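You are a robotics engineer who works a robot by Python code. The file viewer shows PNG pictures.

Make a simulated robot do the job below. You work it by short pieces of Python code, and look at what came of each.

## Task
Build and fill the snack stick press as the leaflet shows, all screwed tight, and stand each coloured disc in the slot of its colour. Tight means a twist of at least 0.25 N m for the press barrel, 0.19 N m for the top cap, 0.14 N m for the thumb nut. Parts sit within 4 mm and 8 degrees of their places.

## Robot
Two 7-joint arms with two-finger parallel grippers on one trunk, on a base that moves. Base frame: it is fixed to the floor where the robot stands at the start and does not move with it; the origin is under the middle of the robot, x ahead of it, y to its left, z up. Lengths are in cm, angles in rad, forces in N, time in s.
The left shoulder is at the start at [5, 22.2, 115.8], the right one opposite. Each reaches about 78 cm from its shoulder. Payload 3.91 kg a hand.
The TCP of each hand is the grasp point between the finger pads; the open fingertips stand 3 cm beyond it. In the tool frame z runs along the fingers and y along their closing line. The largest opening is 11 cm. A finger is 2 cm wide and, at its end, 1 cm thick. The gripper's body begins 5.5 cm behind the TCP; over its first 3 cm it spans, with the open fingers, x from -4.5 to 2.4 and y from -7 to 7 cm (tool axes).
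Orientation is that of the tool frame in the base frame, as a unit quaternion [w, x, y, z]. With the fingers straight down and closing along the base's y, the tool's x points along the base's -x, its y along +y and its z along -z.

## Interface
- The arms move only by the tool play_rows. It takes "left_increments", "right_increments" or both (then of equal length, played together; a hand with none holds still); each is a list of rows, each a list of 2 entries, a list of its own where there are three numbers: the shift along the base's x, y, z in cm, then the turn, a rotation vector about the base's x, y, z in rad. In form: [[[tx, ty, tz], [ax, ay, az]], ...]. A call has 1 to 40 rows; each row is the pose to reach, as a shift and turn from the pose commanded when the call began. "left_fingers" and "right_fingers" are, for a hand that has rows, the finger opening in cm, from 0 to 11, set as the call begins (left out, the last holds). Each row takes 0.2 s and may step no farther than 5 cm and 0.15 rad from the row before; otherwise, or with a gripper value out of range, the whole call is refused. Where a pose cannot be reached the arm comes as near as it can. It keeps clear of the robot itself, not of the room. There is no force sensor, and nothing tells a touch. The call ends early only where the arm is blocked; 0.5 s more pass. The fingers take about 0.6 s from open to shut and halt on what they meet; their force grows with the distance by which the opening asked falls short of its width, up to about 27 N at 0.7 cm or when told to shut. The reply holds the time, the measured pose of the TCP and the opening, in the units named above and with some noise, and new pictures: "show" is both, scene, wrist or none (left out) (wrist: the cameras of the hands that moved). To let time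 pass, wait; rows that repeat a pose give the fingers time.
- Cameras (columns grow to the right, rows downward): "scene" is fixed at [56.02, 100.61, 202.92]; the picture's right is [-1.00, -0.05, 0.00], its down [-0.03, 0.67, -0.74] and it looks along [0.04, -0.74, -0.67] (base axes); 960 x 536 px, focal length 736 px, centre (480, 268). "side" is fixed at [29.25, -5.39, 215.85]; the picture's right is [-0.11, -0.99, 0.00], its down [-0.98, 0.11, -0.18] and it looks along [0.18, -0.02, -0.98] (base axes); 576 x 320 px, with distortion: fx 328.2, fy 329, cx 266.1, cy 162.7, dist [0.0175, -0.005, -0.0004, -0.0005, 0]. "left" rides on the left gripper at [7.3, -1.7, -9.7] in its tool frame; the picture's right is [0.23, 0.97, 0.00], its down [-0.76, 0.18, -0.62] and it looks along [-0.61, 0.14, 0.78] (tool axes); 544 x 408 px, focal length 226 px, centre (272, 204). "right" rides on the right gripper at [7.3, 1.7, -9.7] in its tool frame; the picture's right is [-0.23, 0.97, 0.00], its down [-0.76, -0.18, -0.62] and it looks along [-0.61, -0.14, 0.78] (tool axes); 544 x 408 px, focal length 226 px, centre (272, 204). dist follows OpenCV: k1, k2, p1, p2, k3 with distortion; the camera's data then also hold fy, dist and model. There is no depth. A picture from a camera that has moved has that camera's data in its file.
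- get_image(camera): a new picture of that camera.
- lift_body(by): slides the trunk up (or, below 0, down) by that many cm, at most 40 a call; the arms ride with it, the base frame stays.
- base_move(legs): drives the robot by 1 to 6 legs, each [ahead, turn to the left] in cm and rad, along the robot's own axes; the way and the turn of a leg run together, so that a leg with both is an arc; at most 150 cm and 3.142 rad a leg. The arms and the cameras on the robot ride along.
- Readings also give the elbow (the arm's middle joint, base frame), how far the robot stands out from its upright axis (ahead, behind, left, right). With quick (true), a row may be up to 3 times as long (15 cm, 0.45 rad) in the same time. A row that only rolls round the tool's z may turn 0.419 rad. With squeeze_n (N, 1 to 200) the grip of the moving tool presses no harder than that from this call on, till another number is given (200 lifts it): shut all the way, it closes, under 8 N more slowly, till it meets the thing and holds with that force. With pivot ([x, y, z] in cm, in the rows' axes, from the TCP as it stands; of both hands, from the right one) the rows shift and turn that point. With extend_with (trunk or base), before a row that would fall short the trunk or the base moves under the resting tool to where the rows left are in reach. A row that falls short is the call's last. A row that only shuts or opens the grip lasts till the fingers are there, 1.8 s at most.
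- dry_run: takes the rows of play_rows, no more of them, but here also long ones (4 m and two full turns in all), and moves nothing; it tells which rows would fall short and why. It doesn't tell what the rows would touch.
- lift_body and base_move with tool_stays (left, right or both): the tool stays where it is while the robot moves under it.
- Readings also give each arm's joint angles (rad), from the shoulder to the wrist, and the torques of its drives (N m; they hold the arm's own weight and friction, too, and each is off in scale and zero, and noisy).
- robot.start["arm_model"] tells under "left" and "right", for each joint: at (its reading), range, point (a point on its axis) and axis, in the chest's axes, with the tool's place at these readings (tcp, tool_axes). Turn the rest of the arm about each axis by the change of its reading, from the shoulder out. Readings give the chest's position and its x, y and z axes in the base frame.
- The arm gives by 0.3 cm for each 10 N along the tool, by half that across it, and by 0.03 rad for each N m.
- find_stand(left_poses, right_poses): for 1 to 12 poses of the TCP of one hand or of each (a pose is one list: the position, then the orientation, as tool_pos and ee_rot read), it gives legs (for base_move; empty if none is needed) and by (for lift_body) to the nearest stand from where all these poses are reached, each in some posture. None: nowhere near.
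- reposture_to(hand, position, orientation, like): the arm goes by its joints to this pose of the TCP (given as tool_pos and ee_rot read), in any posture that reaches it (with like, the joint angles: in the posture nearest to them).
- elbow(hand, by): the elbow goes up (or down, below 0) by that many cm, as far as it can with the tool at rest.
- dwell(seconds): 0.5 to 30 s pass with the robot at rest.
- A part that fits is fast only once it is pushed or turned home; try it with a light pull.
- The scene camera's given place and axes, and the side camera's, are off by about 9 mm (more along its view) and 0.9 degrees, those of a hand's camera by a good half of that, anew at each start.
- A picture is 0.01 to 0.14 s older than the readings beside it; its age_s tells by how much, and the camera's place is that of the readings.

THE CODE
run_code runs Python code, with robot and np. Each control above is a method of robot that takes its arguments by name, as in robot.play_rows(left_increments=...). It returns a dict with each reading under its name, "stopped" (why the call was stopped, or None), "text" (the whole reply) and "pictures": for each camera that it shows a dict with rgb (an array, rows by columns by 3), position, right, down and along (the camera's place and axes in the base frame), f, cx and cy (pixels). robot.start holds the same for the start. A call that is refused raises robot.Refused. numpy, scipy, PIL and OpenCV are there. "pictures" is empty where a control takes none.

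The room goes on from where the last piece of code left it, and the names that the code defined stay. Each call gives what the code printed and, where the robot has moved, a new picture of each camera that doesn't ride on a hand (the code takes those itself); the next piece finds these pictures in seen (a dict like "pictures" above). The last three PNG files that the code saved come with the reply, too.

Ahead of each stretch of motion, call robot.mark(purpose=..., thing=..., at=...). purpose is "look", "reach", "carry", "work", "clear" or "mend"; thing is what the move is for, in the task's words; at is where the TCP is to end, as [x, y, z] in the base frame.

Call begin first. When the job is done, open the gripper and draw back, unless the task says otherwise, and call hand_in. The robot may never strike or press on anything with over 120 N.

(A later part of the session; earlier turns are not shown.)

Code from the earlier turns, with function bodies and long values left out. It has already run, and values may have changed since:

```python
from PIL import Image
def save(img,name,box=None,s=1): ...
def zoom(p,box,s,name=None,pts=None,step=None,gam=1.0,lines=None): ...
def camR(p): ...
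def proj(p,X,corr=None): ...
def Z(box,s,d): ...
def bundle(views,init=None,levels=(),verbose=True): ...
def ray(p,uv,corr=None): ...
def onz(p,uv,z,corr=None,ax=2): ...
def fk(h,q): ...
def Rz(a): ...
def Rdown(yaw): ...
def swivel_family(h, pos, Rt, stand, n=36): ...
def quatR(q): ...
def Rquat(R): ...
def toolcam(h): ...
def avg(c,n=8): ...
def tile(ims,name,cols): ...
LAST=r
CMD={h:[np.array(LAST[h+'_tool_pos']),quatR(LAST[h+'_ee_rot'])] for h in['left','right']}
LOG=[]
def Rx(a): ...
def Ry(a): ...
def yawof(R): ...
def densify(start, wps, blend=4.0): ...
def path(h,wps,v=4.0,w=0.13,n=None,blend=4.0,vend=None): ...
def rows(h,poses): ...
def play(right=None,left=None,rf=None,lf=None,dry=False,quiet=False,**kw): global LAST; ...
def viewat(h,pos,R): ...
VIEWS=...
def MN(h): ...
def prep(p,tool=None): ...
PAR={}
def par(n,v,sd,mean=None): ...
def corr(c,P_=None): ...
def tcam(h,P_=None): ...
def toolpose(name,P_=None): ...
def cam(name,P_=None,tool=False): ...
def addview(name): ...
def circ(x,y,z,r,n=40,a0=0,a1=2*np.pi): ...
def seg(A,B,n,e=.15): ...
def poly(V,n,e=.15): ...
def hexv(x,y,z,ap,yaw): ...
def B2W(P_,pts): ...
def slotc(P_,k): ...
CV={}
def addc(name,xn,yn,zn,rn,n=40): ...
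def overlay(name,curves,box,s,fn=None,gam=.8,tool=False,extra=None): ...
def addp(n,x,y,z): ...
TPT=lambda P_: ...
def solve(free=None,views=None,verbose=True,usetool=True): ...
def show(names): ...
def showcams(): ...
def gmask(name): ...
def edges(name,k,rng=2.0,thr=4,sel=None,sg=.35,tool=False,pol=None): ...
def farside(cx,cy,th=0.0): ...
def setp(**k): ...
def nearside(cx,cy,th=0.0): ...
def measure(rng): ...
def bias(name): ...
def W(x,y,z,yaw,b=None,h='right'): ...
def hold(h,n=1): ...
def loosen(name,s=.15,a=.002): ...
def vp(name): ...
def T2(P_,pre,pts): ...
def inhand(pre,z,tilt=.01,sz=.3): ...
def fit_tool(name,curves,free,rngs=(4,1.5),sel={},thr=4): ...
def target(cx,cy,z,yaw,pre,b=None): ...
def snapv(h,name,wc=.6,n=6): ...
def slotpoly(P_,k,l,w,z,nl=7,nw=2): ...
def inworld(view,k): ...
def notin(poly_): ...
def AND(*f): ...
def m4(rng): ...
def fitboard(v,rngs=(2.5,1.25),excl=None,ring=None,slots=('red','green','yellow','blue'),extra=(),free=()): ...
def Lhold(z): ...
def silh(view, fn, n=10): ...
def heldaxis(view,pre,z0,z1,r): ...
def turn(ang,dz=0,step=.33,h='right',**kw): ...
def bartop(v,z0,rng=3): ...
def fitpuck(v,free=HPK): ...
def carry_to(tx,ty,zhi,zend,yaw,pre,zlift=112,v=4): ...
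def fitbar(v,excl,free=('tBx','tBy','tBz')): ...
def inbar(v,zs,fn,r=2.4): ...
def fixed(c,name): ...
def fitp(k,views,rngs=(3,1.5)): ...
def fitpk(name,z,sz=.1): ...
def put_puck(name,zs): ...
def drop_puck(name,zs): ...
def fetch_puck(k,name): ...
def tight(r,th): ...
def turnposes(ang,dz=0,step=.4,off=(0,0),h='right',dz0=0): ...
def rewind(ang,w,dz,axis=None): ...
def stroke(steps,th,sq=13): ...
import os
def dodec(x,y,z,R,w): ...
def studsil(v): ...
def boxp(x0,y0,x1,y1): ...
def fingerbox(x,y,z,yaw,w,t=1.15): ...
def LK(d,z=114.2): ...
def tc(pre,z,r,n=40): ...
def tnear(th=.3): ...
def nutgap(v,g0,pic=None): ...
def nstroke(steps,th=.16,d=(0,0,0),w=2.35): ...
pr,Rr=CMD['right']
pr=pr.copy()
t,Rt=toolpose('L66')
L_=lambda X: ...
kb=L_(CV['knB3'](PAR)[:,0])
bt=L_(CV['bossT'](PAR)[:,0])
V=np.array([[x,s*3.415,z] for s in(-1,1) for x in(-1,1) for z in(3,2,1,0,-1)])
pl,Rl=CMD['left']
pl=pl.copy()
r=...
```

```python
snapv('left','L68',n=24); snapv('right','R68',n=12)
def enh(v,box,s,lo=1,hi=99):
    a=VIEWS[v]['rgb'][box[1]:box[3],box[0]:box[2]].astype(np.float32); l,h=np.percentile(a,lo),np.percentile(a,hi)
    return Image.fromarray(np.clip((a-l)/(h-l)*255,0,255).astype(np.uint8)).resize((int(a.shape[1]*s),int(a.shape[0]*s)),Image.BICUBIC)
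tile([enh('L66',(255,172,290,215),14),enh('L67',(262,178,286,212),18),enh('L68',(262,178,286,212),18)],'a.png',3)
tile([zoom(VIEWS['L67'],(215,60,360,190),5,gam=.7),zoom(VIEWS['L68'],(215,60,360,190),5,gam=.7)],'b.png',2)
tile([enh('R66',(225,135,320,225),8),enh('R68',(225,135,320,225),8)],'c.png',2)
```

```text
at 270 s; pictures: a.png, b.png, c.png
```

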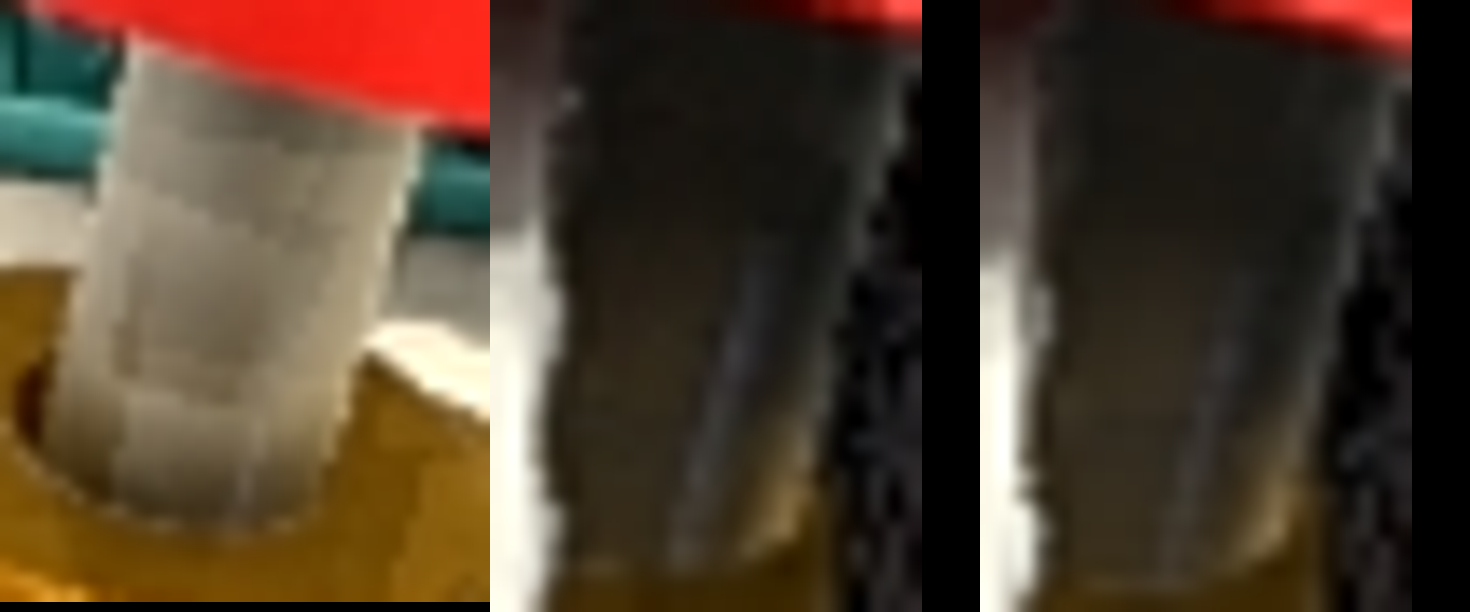

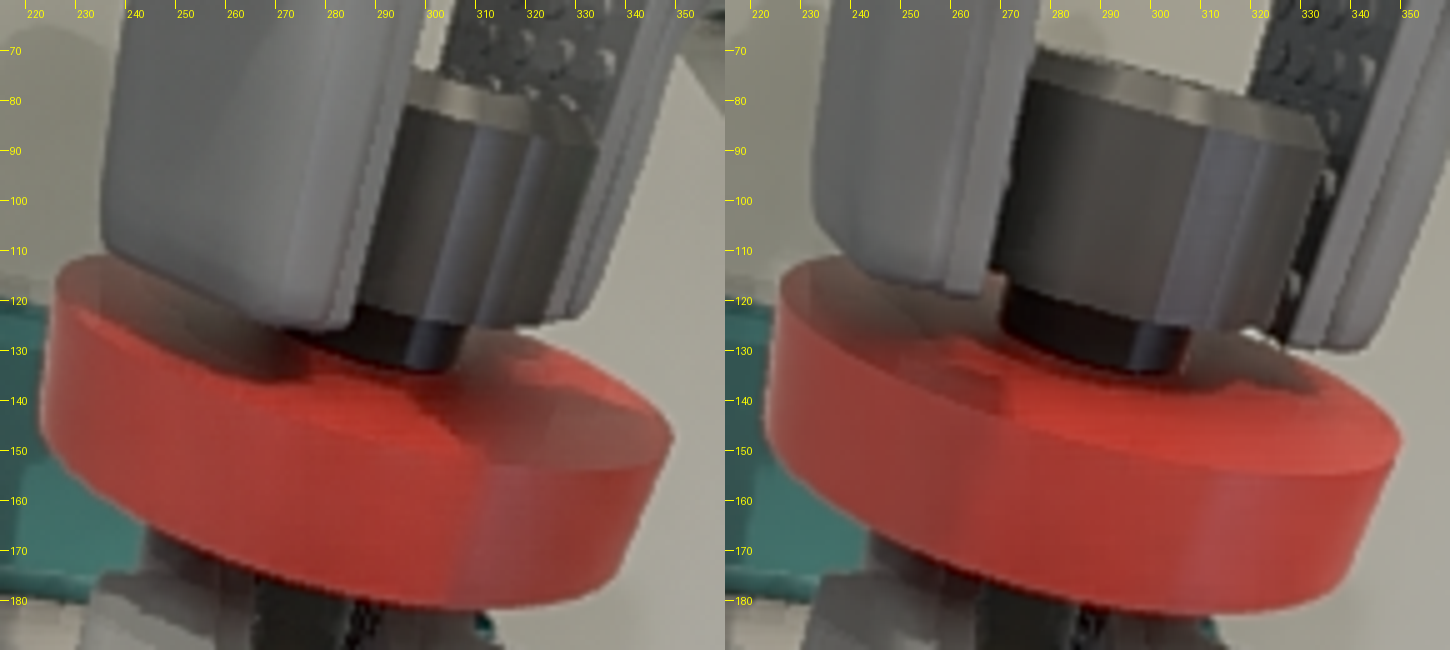

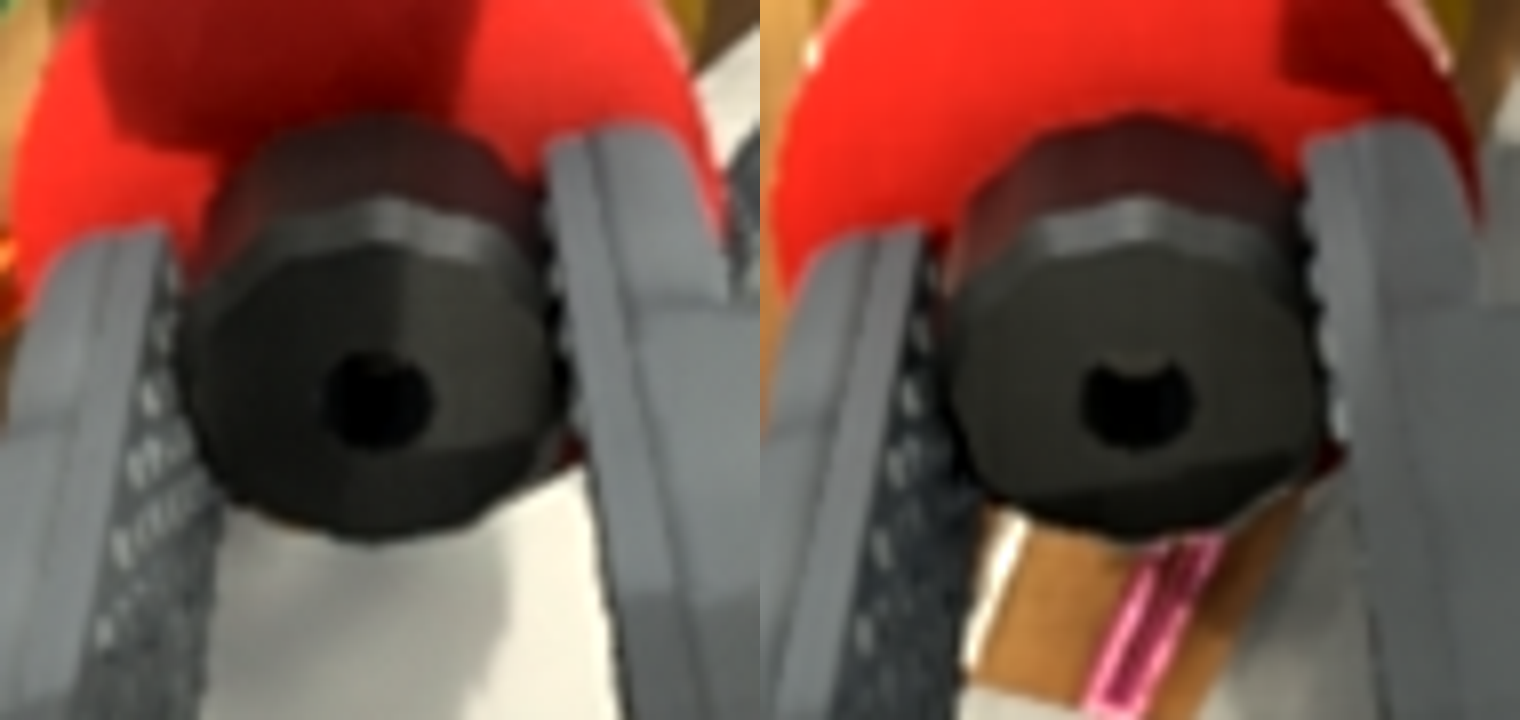

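```python
for i in range(2):
    r=turn(.524,0,step=.27); print(r['left_joint torques'],r['left_gripper_width'],r['left_tool_pos'])
    if abs(r['right_joint torques'][6])>.3: break
snapv('left','L69',n=12); snapv('right','R69',n=12)
tile([zoom(VIEWS['L68'],(215,60,360,230),5,gam=.7),zoom(VIEWS['L69'],(215,60,360,230),5,gam=.7)],'b.png',2)
tile([enh('R68',(225,135,320,225),8),enh('R69',(225,135,320,225),8)],'c.png',2)
```

```text
r t270.9 n 2 cmd [ 45.87  24.61 121.12] yaw -1.872 err [-0.08 -0.04  0.02] mrad [-9.  6.  0.] w 2.79
   q [2.229, 0.044, -1.693, 1.527, -0.908, 1.534, 0.279] tau [11.41, 4.0, 4.24, -4.56, -0.68, -0.38, 0.15] elb [44.04, -3.95, 140.32] chestz 122.13
[8.99, -0.28, 5.98, 2.25, 0.58, 0.99, -0.14] 1.08 [45.99, 25.95, 114.58]
r t271.6 n 2 cmd [ 45.87  24.61 121.12] yaw -2.396 err [-0.05  0.06  0.09] mrad [-6.  4. -0.] w 2.79
   q [2.297, 0.031, -1.77, 1.529, -0.833, 1.478, 0.761] tau [11.46, 4.74, 4.01, -4.68, -0.82, -0.36, 0.14] elb [42.28, -4.02, 141.71] chestz 122.13
[8.41, -0.35, 6.05, 2.46, 0.54, 0.98, -0.19] 1.08 [45.99, 25.93, 114.6]
at 272 s; pictures: scene, side, b.png, c.png
```

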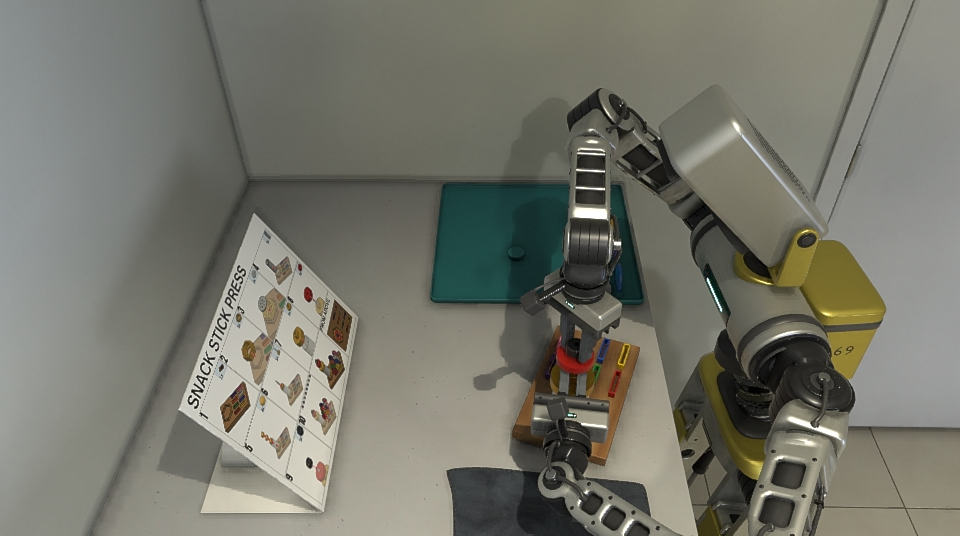

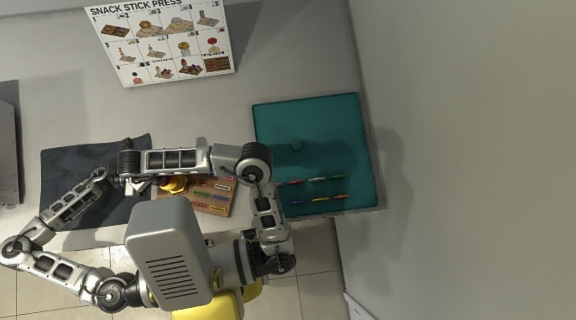

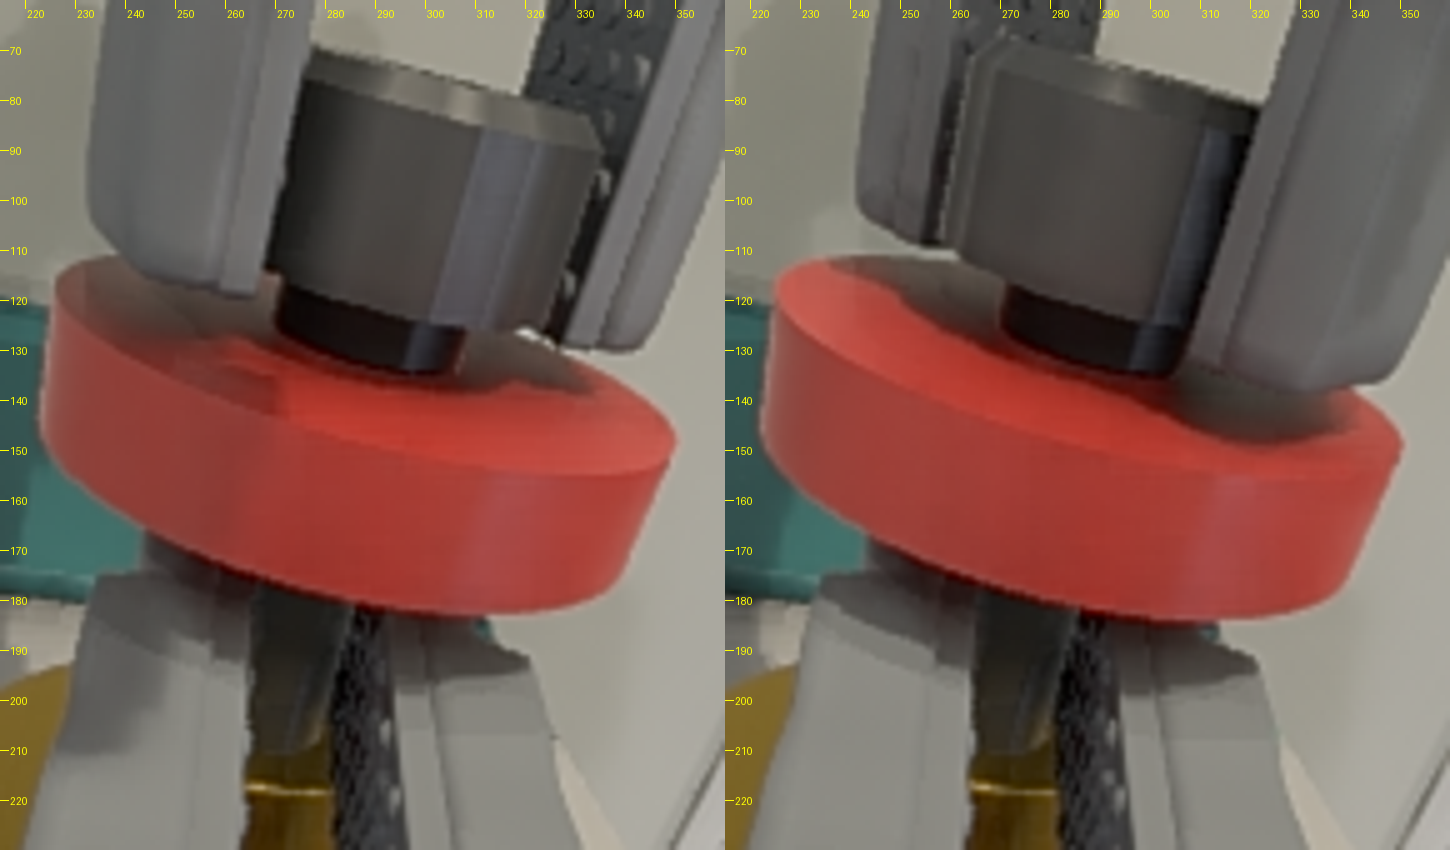

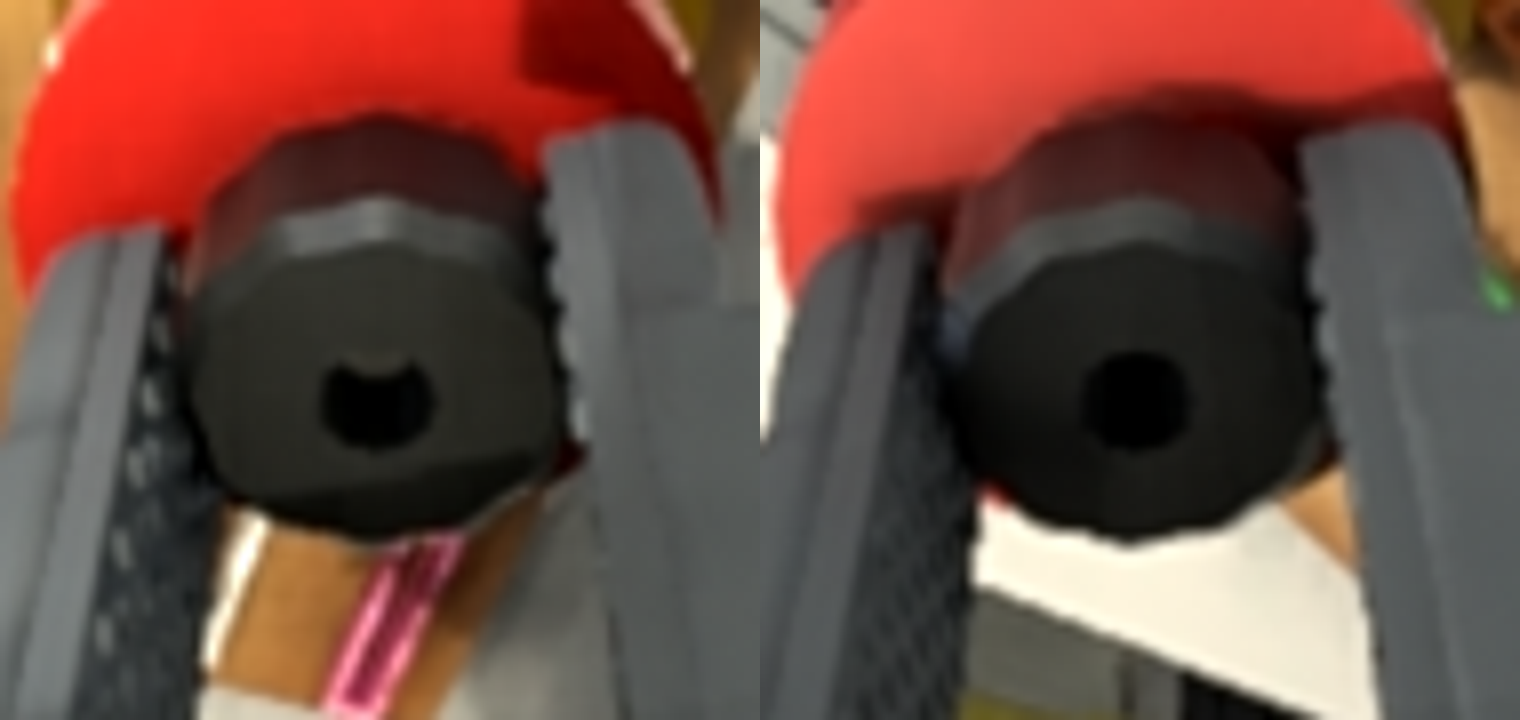

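```python
for i in range(4):
    r=robot.dwell(seconds=.5); print(r['time_s'],r['right_joint torques'],r['right_joint angles'][6],r['left_joint torques'])
idx=[i for i,l in enumerate(LOG) if l[0]=='right' and abs(l[5][6])>.2]
print(idx)
for i in range(idx[0]-6,idx[0]+8):
    l=LOG[i]
    if l[0]=='right': print(i,np.round(l[1][2],2),round(yawof(l[2]),3),np.round(l[4][2]*1000),l[5][6],l[6][6])
print(open('printed.txt').read()[-300:]); print(os.listdir('pics')[:10])
```

```text
272.1 [11.15, 4.96, 4.04, -4.62, -0.82, -0.31, 0.15] 0.763 [8.47, 0.19, 5.8, 2.36, 0.56, 0.83, -0.15]
272.6 [10.95, 5.04, 4.0, -4.61, -0.83, -0.32, 0.13] 0.763 [8.52, 0.14, 5.83, 2.68, 0.51, 0.91, -0.13]
273.1 [10.97, 4.94, 4.18, -4.79, -0.81, -0.3, 0.12] 0.763 [8.3, -0.14, 5.75, 2.57, 0.54, 0.89, -0.17]
273.6 [11.01, 5.0, 4.3, -4.76, -0.82, -0.31, 0.14] 0.763 [8.31, 0.0, 5.58, 2.71, 0.49, 0.9, -0.18]
[41, 42, 43, 102, 103, 104]
35 111.32 -3.05 -6.0 0.1 1.44
36 111.27 1.533 1.0 0.06 2.819
37 111.27 1.533 -8.0 -0.05 2.826
38 111.42 1.35 3.0 -0.07 -2.744
39 111.42 1.35 3.0 0.0 -2.742
40 111.27 0.35 -0.0 0.09 -1.763
41 111.25 -0.45 4.0 0.29 -0.993
42 111.25 -0.6 7.0 0.24 -0.848
43 111.25 -0.75 24.0 0.74 -0.719
44 111.25 -0.75 -2.0 0.04 -0.695
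45 105.03 -0.95 -1.0 0.06 -1.887
46 103.18 -0.95 -1.0 -0.03 -1.888
47 103.18 -0.95 1.0 0.02 -1.887
48 115.7 -0.95 0.0 -0.05 -0.506

['987_side.png', '813_left.json', '424_side.png', '645_scene.json', '784_left.json', '1013_right.json', '001_scene.png', '371_right.json', '643_side.png', '312_left.png']
at 274 s; pictures: scene, side
```

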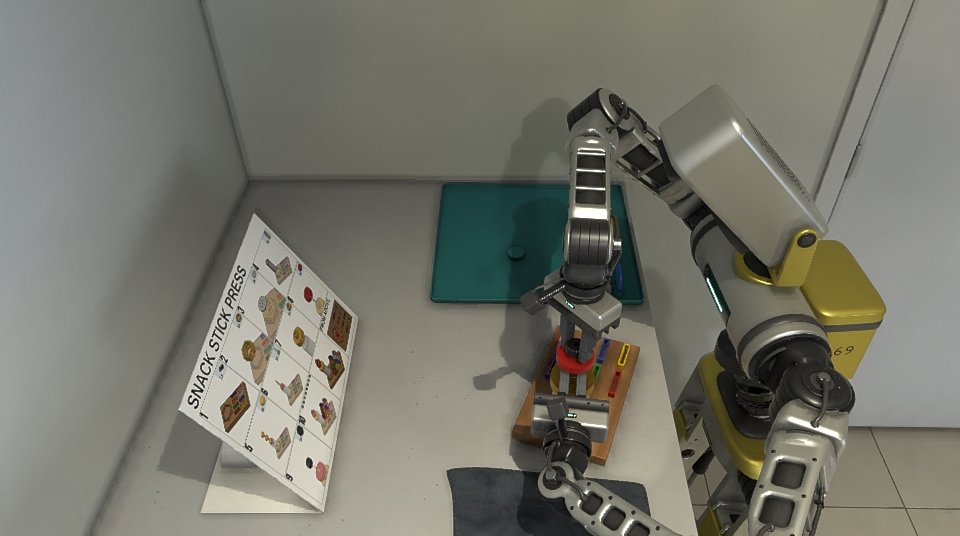

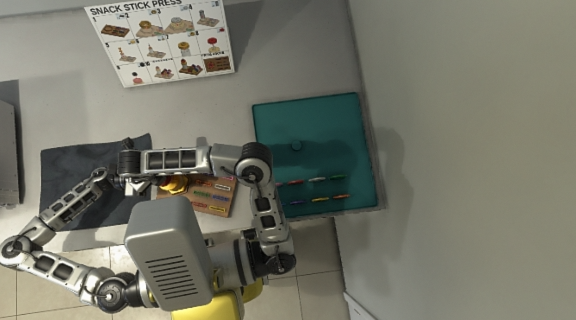

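```python
pl,Rl=CMD['left']; pr,Rr=CMD['right']; pl=pl.copy(); pr=pr.copy()
play(left=hold('left'),lf=1.8,quiet=True); print(LAST['left_gripper_width'],LAST['right_joint torques'],LAST['left_joint torques'])
r=play(right=[(pr+[0,0,z],Rr) for z in(.35,.7)],left=[(pl+[0,0,-z],Rl) for z in(.2,.4)])
snapv('left','L70',n=8)
loosen('L70',.1,.002); PAR['kz3']=118.3
for rng in(3,1.25):
    v='L70'; edges(v,'capT',rng=min(rng,2),thr=5,sel=notin(boxp(205,170,345,300))); edges(v,'knT3',rng=rng,thr=5,sel=nearside('kx2','ky2',-.1)); edges(v,'knB3',rng=rng,thr=6,sel=nearside('kx2','ky2',.2))
    solve(free=['kz3','kx2']+vp(v),views=[v],verbose=rng<2)
show(['kz3','kx2']); print(bias('L70'))
overlay('L70',['capT','bossT','knT3','knB3'],(170,50,390,280),4.5,'a.png',gam=.7)
```

```text
1.76 [10.55, 4.52, 4.84, -4.46, -0.6, -0.38, -0.08] [8.05, 0.29, 6.02, 1.91, 0.72, 0.4, -0.12]
r t274.9 n 2 cmd [ 45.87  24.61 121.83] yaw -2.396 err [ 0.03  0.   -0.2 ] mrad [-3.  3. -0.] w 2.79
   q [2.32, 0.031, -1.782, 1.517, -0.808, 1.48, 0.744] tau [12.34, 4.28, 5.36, -4.97, -0.23, -0.62, -0.03] elb [42.0, -3.96, 141.87] chestz 122.08
l t274.9 n 2 cmd [ 45.89  26.07 114.11] yaw 1.471 err [-0.02 -0.06  0.31] mrad [ 4. -2. -0.] w 1.81
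   q [1.587, 1.063, -1.937, 1.981, 0.269, 0.955, -2.077] tau [7.91, -0.53, 4.53, 1.94, 0.17, 0.27, -0.04] elb [28.08, 63.14, 121.64] chestz 122.08
L70/knT3:2.5
kz3=118.242±0.091, kx2=45.688±0.092
(array([0.2 , 0.05, 0.07]), array([ 0., -0.,  0.]))
at 275 s; pictures: scene, side, a.png
```

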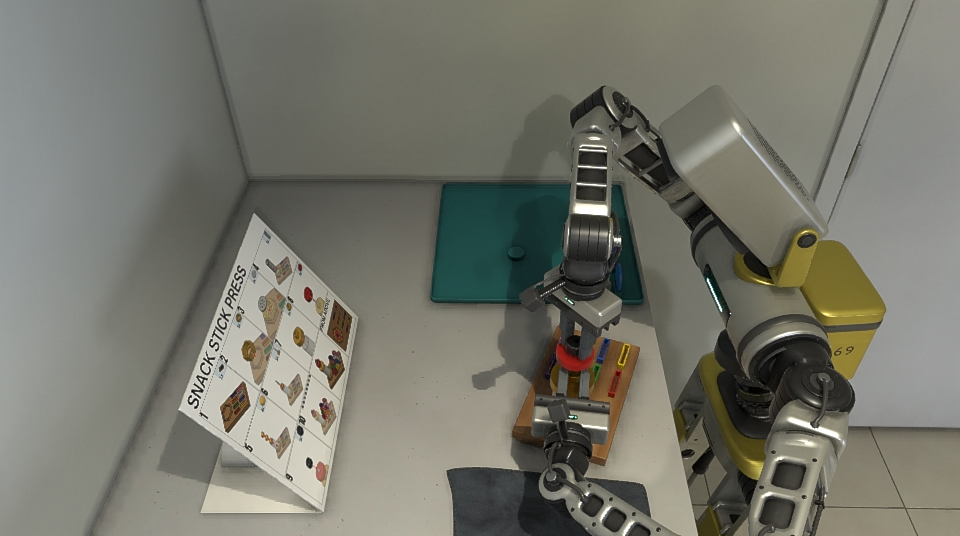

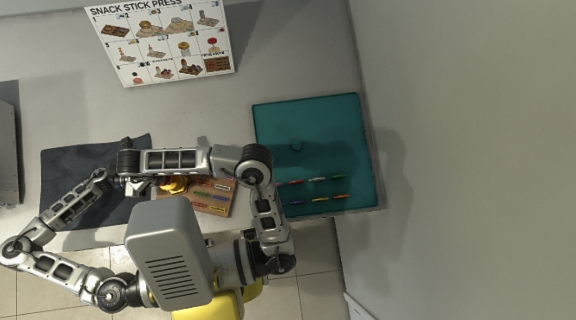

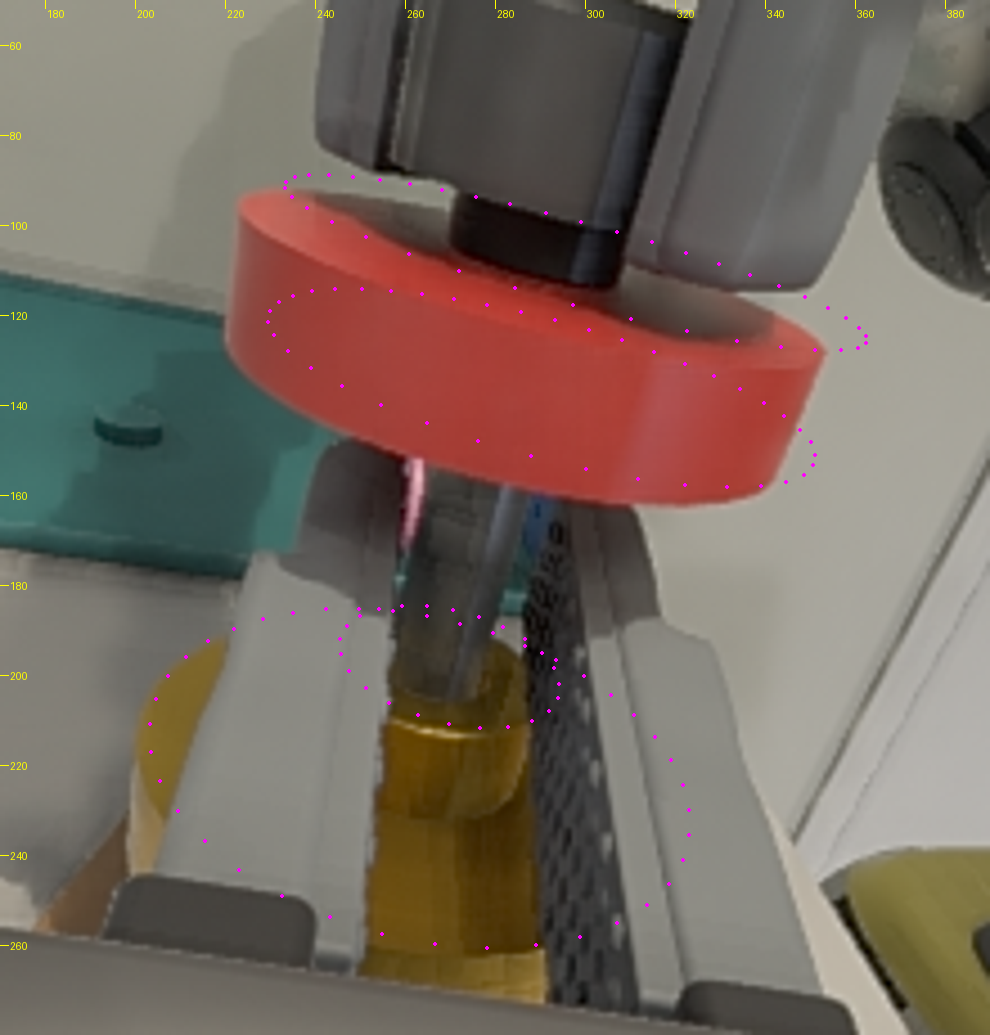

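```python
pl,Rl=CMD['left']; pr,Rr=CMD['right']; pl=pl.copy(); pr=pr.copy()
play(left=[(pl+[.1,0,0],Rl)],lf=0,quiet=True); print(LAST['left_gripper_width'],LAST['right_joint torques'],LAST['left_joint torques'])
r=play(right=[(pr+[0,0,.1],Rz(-.05)@Rr),(pr+[0,0,.27],Rz(-.15)@Rr),(pr+[0,0,.27],Rz(-.28)@Rr)],left=[(pl+[.1,0,-z],Rl) for z in(.17,.25,.25)])
r=turn(.14,0); print(r['left_joint torques'])
snapv('left','L71',n=6); snapv('right','R71',n=4)
tile([zoom(VIEWS['L70'],(190,40,370,270),4,gam=.7),zoom(VIEWS['L71'],(190,40,370,270),4,gam=.7)],'a.png',2)
```

```text
1.06 [11.58, 5.68, 5.37, -5.47, -0.51, -0.53, -0.06] [7.41, 0.12, 4.21, 1.81, -0.09, 0.15, -0.13]
r t276.6 n 3 cmd [ 45.87  24.61 122.09] yaw -2.676 err [-0.05 -0.01 -0.41] mrad [-4. -1.  7.] w 2.79
   q [2.36, 0.024, -1.824, 1.522, -0.764, 1.449, 0.99] tau [14.15, 7.43, 5.45, -7.14, -0.47, -0.26, 0.22] elb [41.28, -3.81, 142.83] chestz 122.08
l t276.6 n 3 cmd [ 45.99  26.07 113.86] yaw 1.471 err [0.03 0.01 0.6 ] mrad [-5. -1. -3.] w 1.09
   q [1.583, 1.056, -1.934, 1.972, 0.272, 0.962, -2.077] tau [5.54, -0.08, 2.52, 1.75, -0.83, -0.31, -0.15] elb [28.0, 63.06, 121.39] chestz 122.08
r t277.1 n 1 cmd [ 45.87  24.61 122.09] yaw -2.816 err [-0.01  0.01 -0.41] mrad [-5.  3. 12.] w 2.79
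   q [2.377, 0.016, -1.847, 1.517, -0.74, 1.438, 1.108] tau [14.04, 7.31, 5.25, -7.31, -0.57, -0.12, 0.2] elb [41.04, -3.95, 143.25] chestz 122.08
[5.14, -0.05, 2.55, 2.12, -0.86, -0.12, -0.28]
at 277 s; pictures: scene, side, a.png
```

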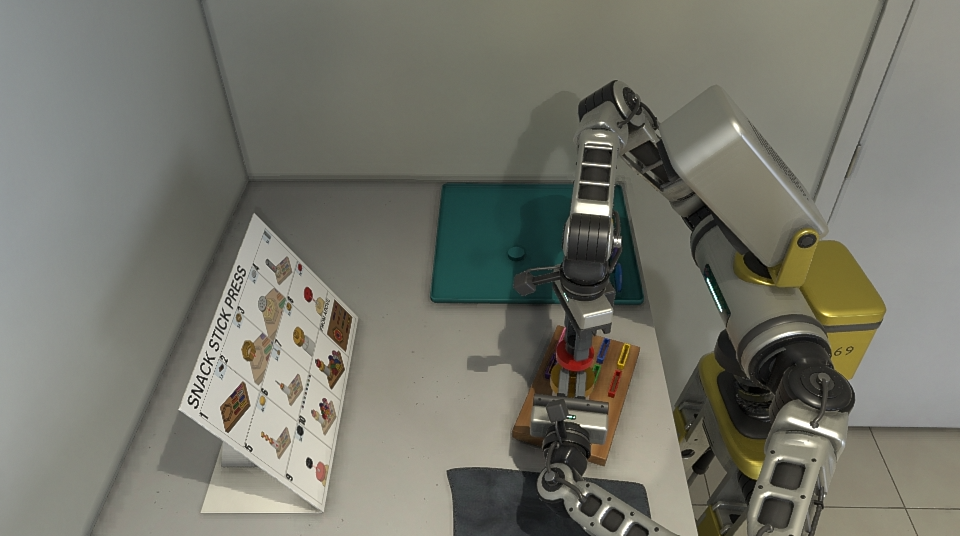

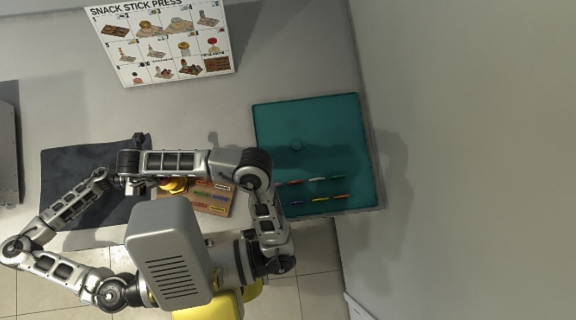

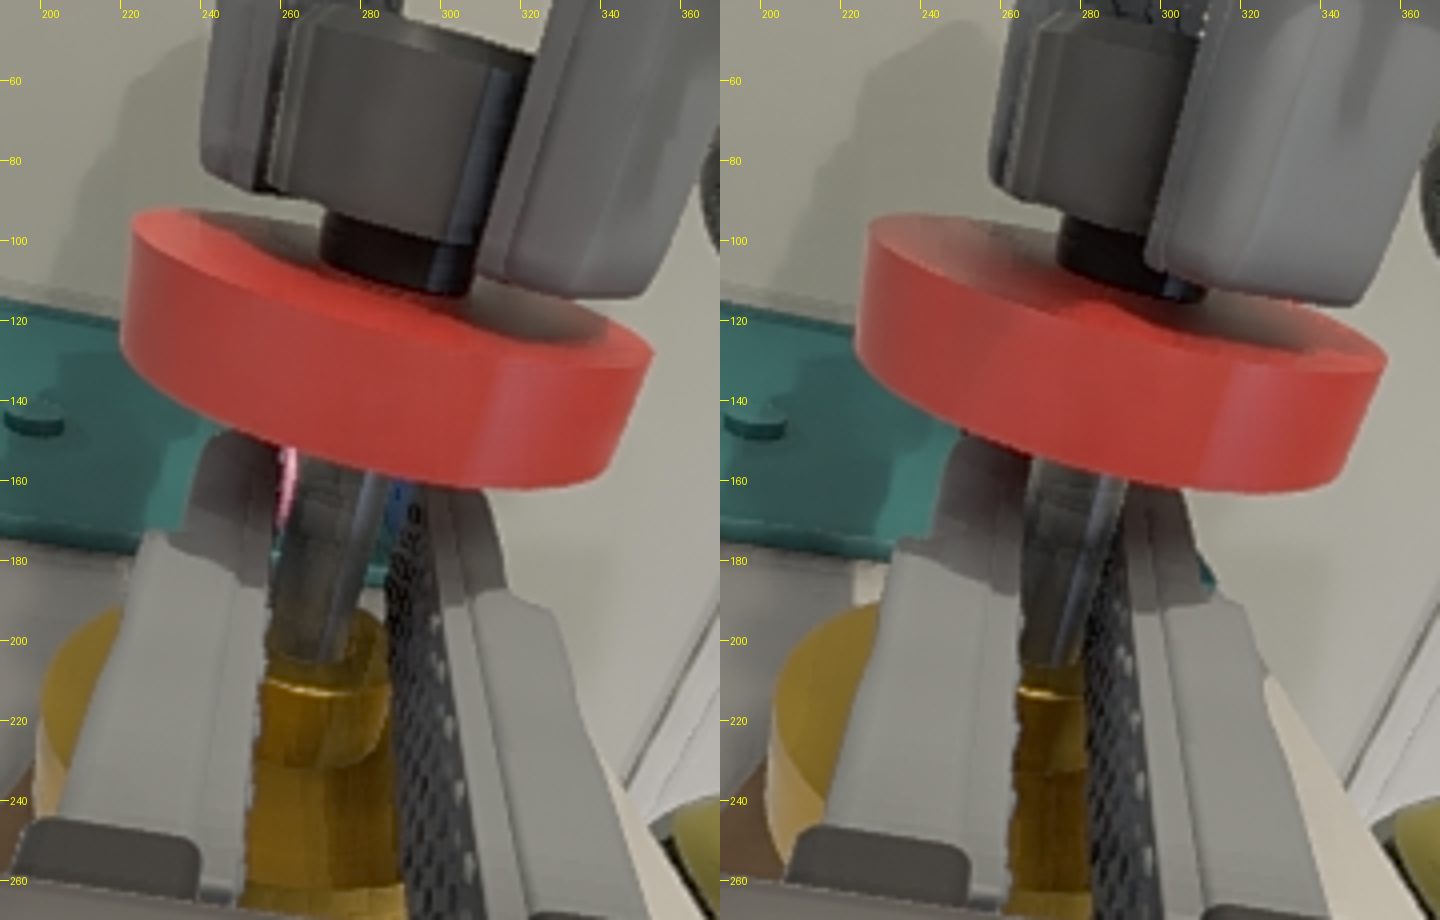

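```python
pl,Rl=CMD['left']; pr,Rr=CMD['right']; pl=pl.copy(); pr=pr.copy()
r=play(right=[(pr+[0,0,.1],Rz(-.06)@Rr),(pr+[0,0,.18],Rz(-.17)@Rr),(pr+[0,0,.18],Rz(-.3)@Rr)],left=[(pl+[0,0,-z],Rl) for z in(.08,.1,.1)])
r=robot.dwell(seconds=.5); print(r['right_joint torques'],r['left_joint torques'])
snapv('left','L72',n=6); snapv('right','R72',n=4)
tile([zoom(VIEWS['L72'],(190,40,370,270),3.5,gam=.7),zoom(VIEWS['R72'],(120,20,420,270),3.2,gam=.7)],'a.png',2)
```

```text
r t278.0 n 3 cmd [ 45.87  24.61 122.28] yaw -3.116 err [-0.01  0.02 -0.66] mrad [-2.  6.  6.] w 2.79
   q [2.421, 0.003, -1.897, 1.513, -0.682, 1.407, 1.372] tau [15.91, 8.97, 6.0, -9.13, -0.51, -0.14, 0.28] elb [39.75, -3.37, 143.98] chestz 122.08
l t278.0 n 3 cmd [ 45.99  26.07 113.76] yaw 1.471 err [ 0.19 -0.03  0.63] mrad [-6. -0. -4.] w 1.1
   q [1.581, 1.054, -1.934, 1.969, 0.272, 0.963, -2.075] tau [5.18, -0.33, 1.65, 1.42, -1.23, -0.46, -0.23] elb [28.07, 63.27, 121.75] chestz 122.08
[15.56, 9.12, 6.29, -8.93, -0.59, -0.05, 0.23] [4.68, -0.51, 1.88, 1.23, -1.27, -0.52, -0.31]
at 278 s; pictures: scene, side, a.png
```

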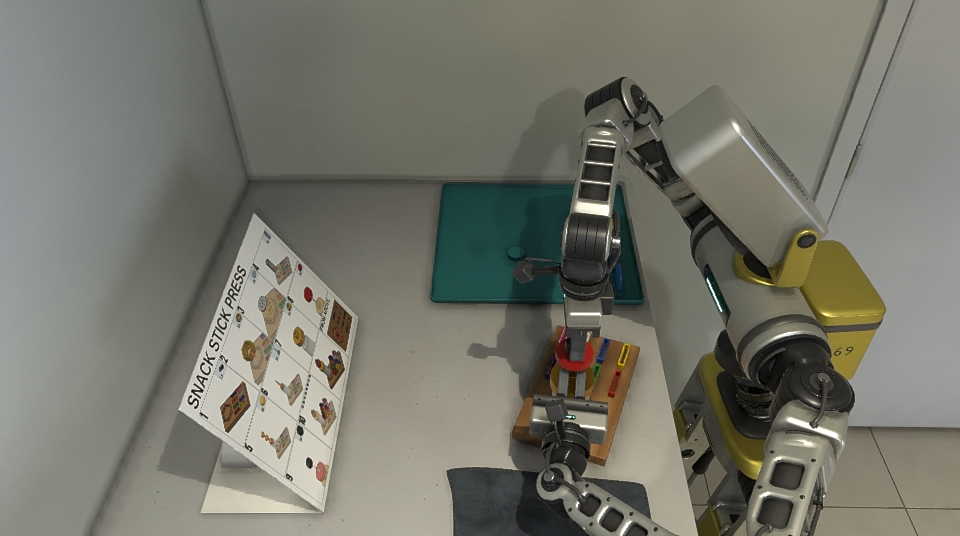

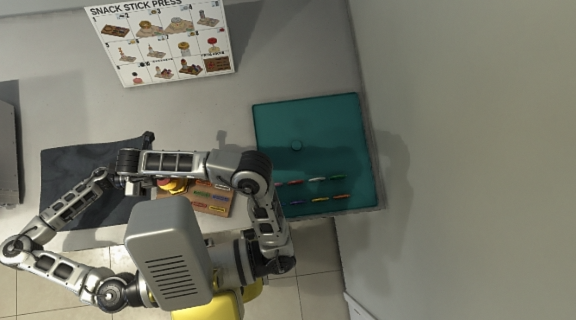

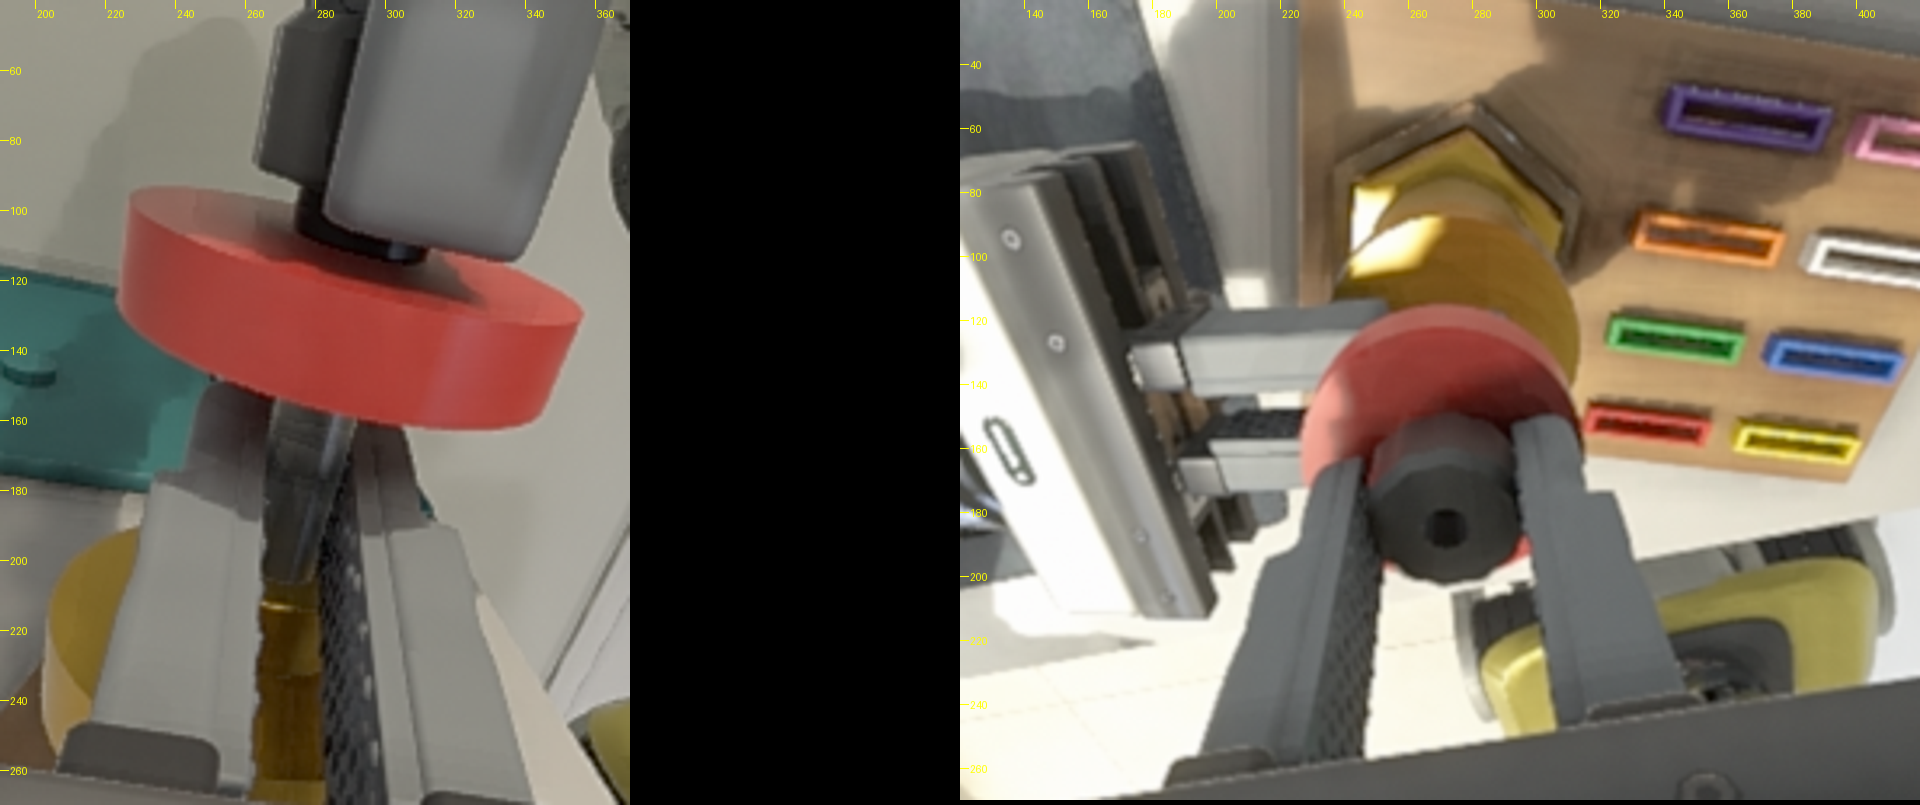

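```python
cands=[]
for v in VIEWS:
    c=cam(v); X=np.array([[x,y,102.5] for x in(42.3,35) for y in(-9,-16.5,-24,-31.5)])
    Y=X-c['position']; ok=(Y@c['along']>5); u=proj(c,X); H_,W_=VIEWS[v]['rgb'].shape[:2]
    ok&=(u[:,0]>10)&(u[:,0]<W_-10)&(u[:,1]>5)&(u[:,1]<(H_ if v[0] in 'SD' else 250))
    if ok.any() and (v[0]!='L' or v in('L0','L1','L2','L46','L48')): print(v,''.join('x' if o else '.' for o in ok),np.round(np.linalg.norm(Y[ok],axis=1).min()))
tile([zoom(VIEWS['R41'],(0,0,544,280),2,gam=.8),zoom(VIEWS['R40'],(0,0,544,280),2,gam=.8),zoom(VIEWS['R23'],(0,0,544,280),2,gam=.8),zoom(VIEWS['R2'],(0,0,544,280),2,gam=.8)],'a.png',2)
tile([zoom(VIEWS['S3'],(555,185,650,305),7,gam=.8),zoom(VIEWS['D3'],(255,165,375,225),8,gam=.8)],'b.png',2)
```

```text
L2 xxxxxxxx 56.0
L0 xxxxxxx. 42.0
R0 xxxxxxxx 40.0
R1 xxxxxxxx 44.0
S0 xxxxxxxx 150.0
D0 xxxxxxxx 114.0
D1 xxxxxxxx 114.0
R23 ...x.... 15.0
R24 ...x.... 14.0
S2 xxxxxxxx 150.0
D2 xxxxxxxx 114.0
R40 .xxx.... 17.0
R41 .xxx.... 10.0
L46 xxxxxxxx 54.0
S3 xxxxxxxx 150.0
D3 xxxxxxxx 114.0
R48 x....... 45.0
L48 xxxxxxxx 54.0
R66 ....x... 50.0
R69 xx..x... 48.0
R71 x...xx.. 46.0
at 278 s; pictures: b.png
```

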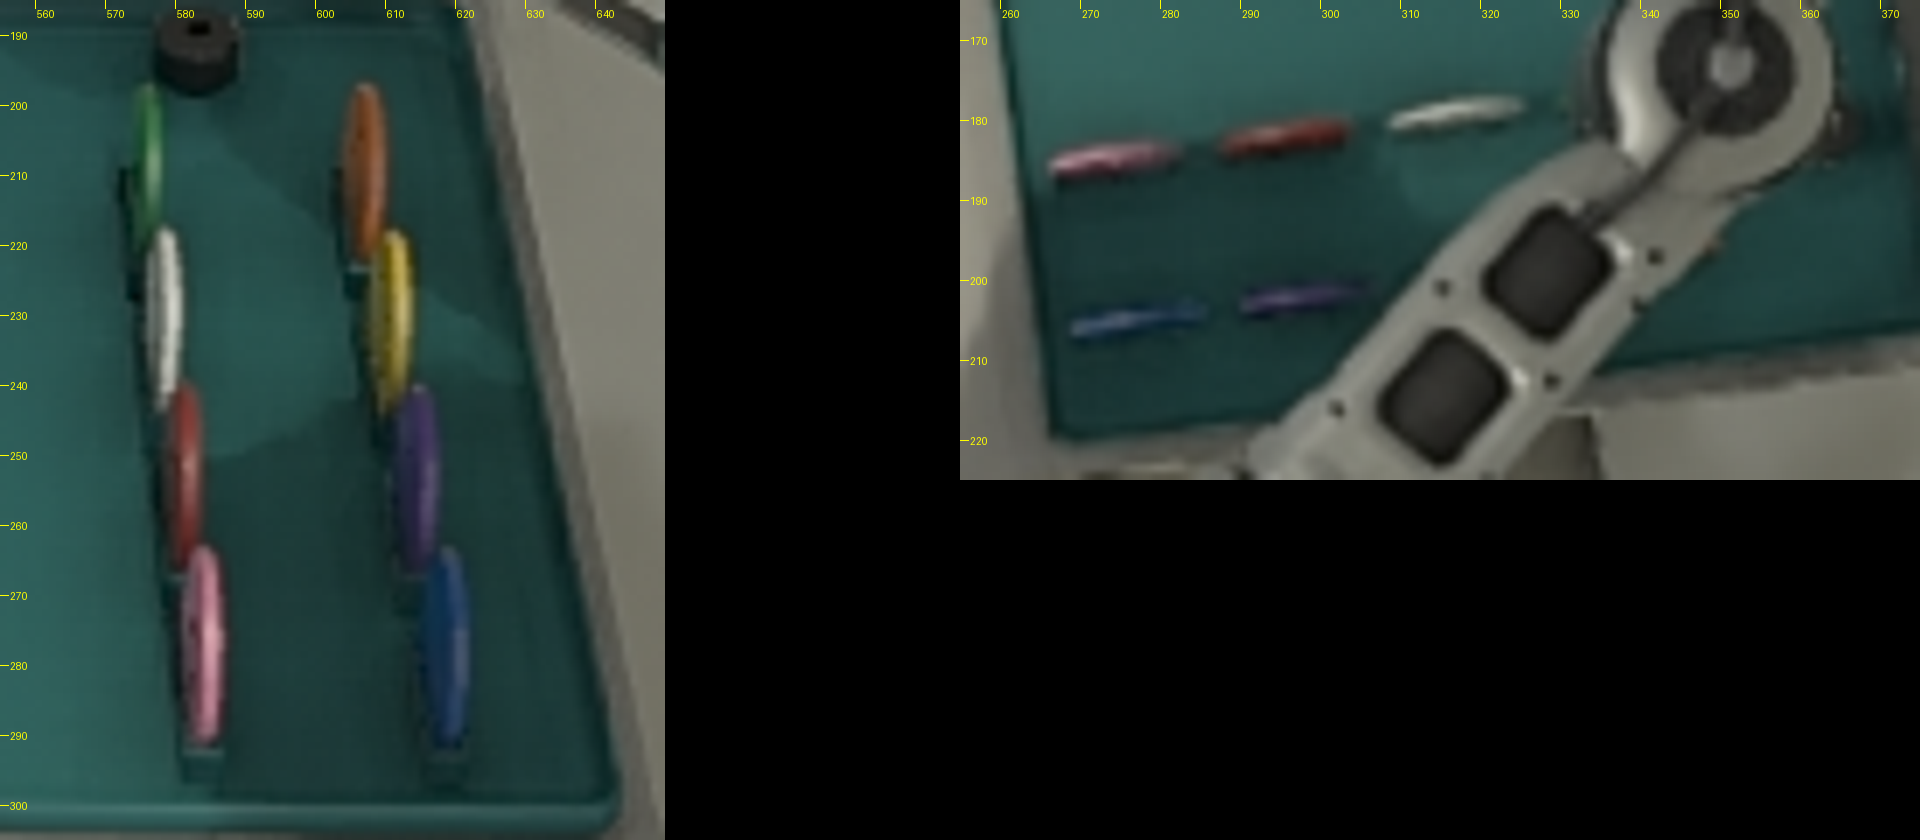

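```python
tile([zoom(VIEWS['R41'],(0,0,544,230),1.8,gam=.8),zoom(VIEWS['R40'],(0,0,544,230),1.8,gam=.8),zoom(VIEWS['R23'],(0,0,544,230),1.8,gam=.8),zoom(VIEWS['R24'],(0,0,544,230),1.8,gam=.8)],'a.png',2)
def around(v,pad=25,s=5):
    c=cam(v); X=np.array([[x,y,102.5] for x in(42.3,35) for y in(-7,-34)]); u=proj(c,X)
    H_,W_=VIEWS[v]['rgb'].shape[:2]
    return (int(max(0,u[:,0].min()-pad)),int(max(0,u[:,1].min()-pad)),int(min(W_,u[:,0].max()+pad)),int(min(H_,u[:,1].max()+pad)))
tile([zoom(VIEWS[v],around(v),4.5,gam=.8) for v in('R0','R1','L0')],'b.png',2)
```

```text
at 278 s; pictures: a.png, b.png
```

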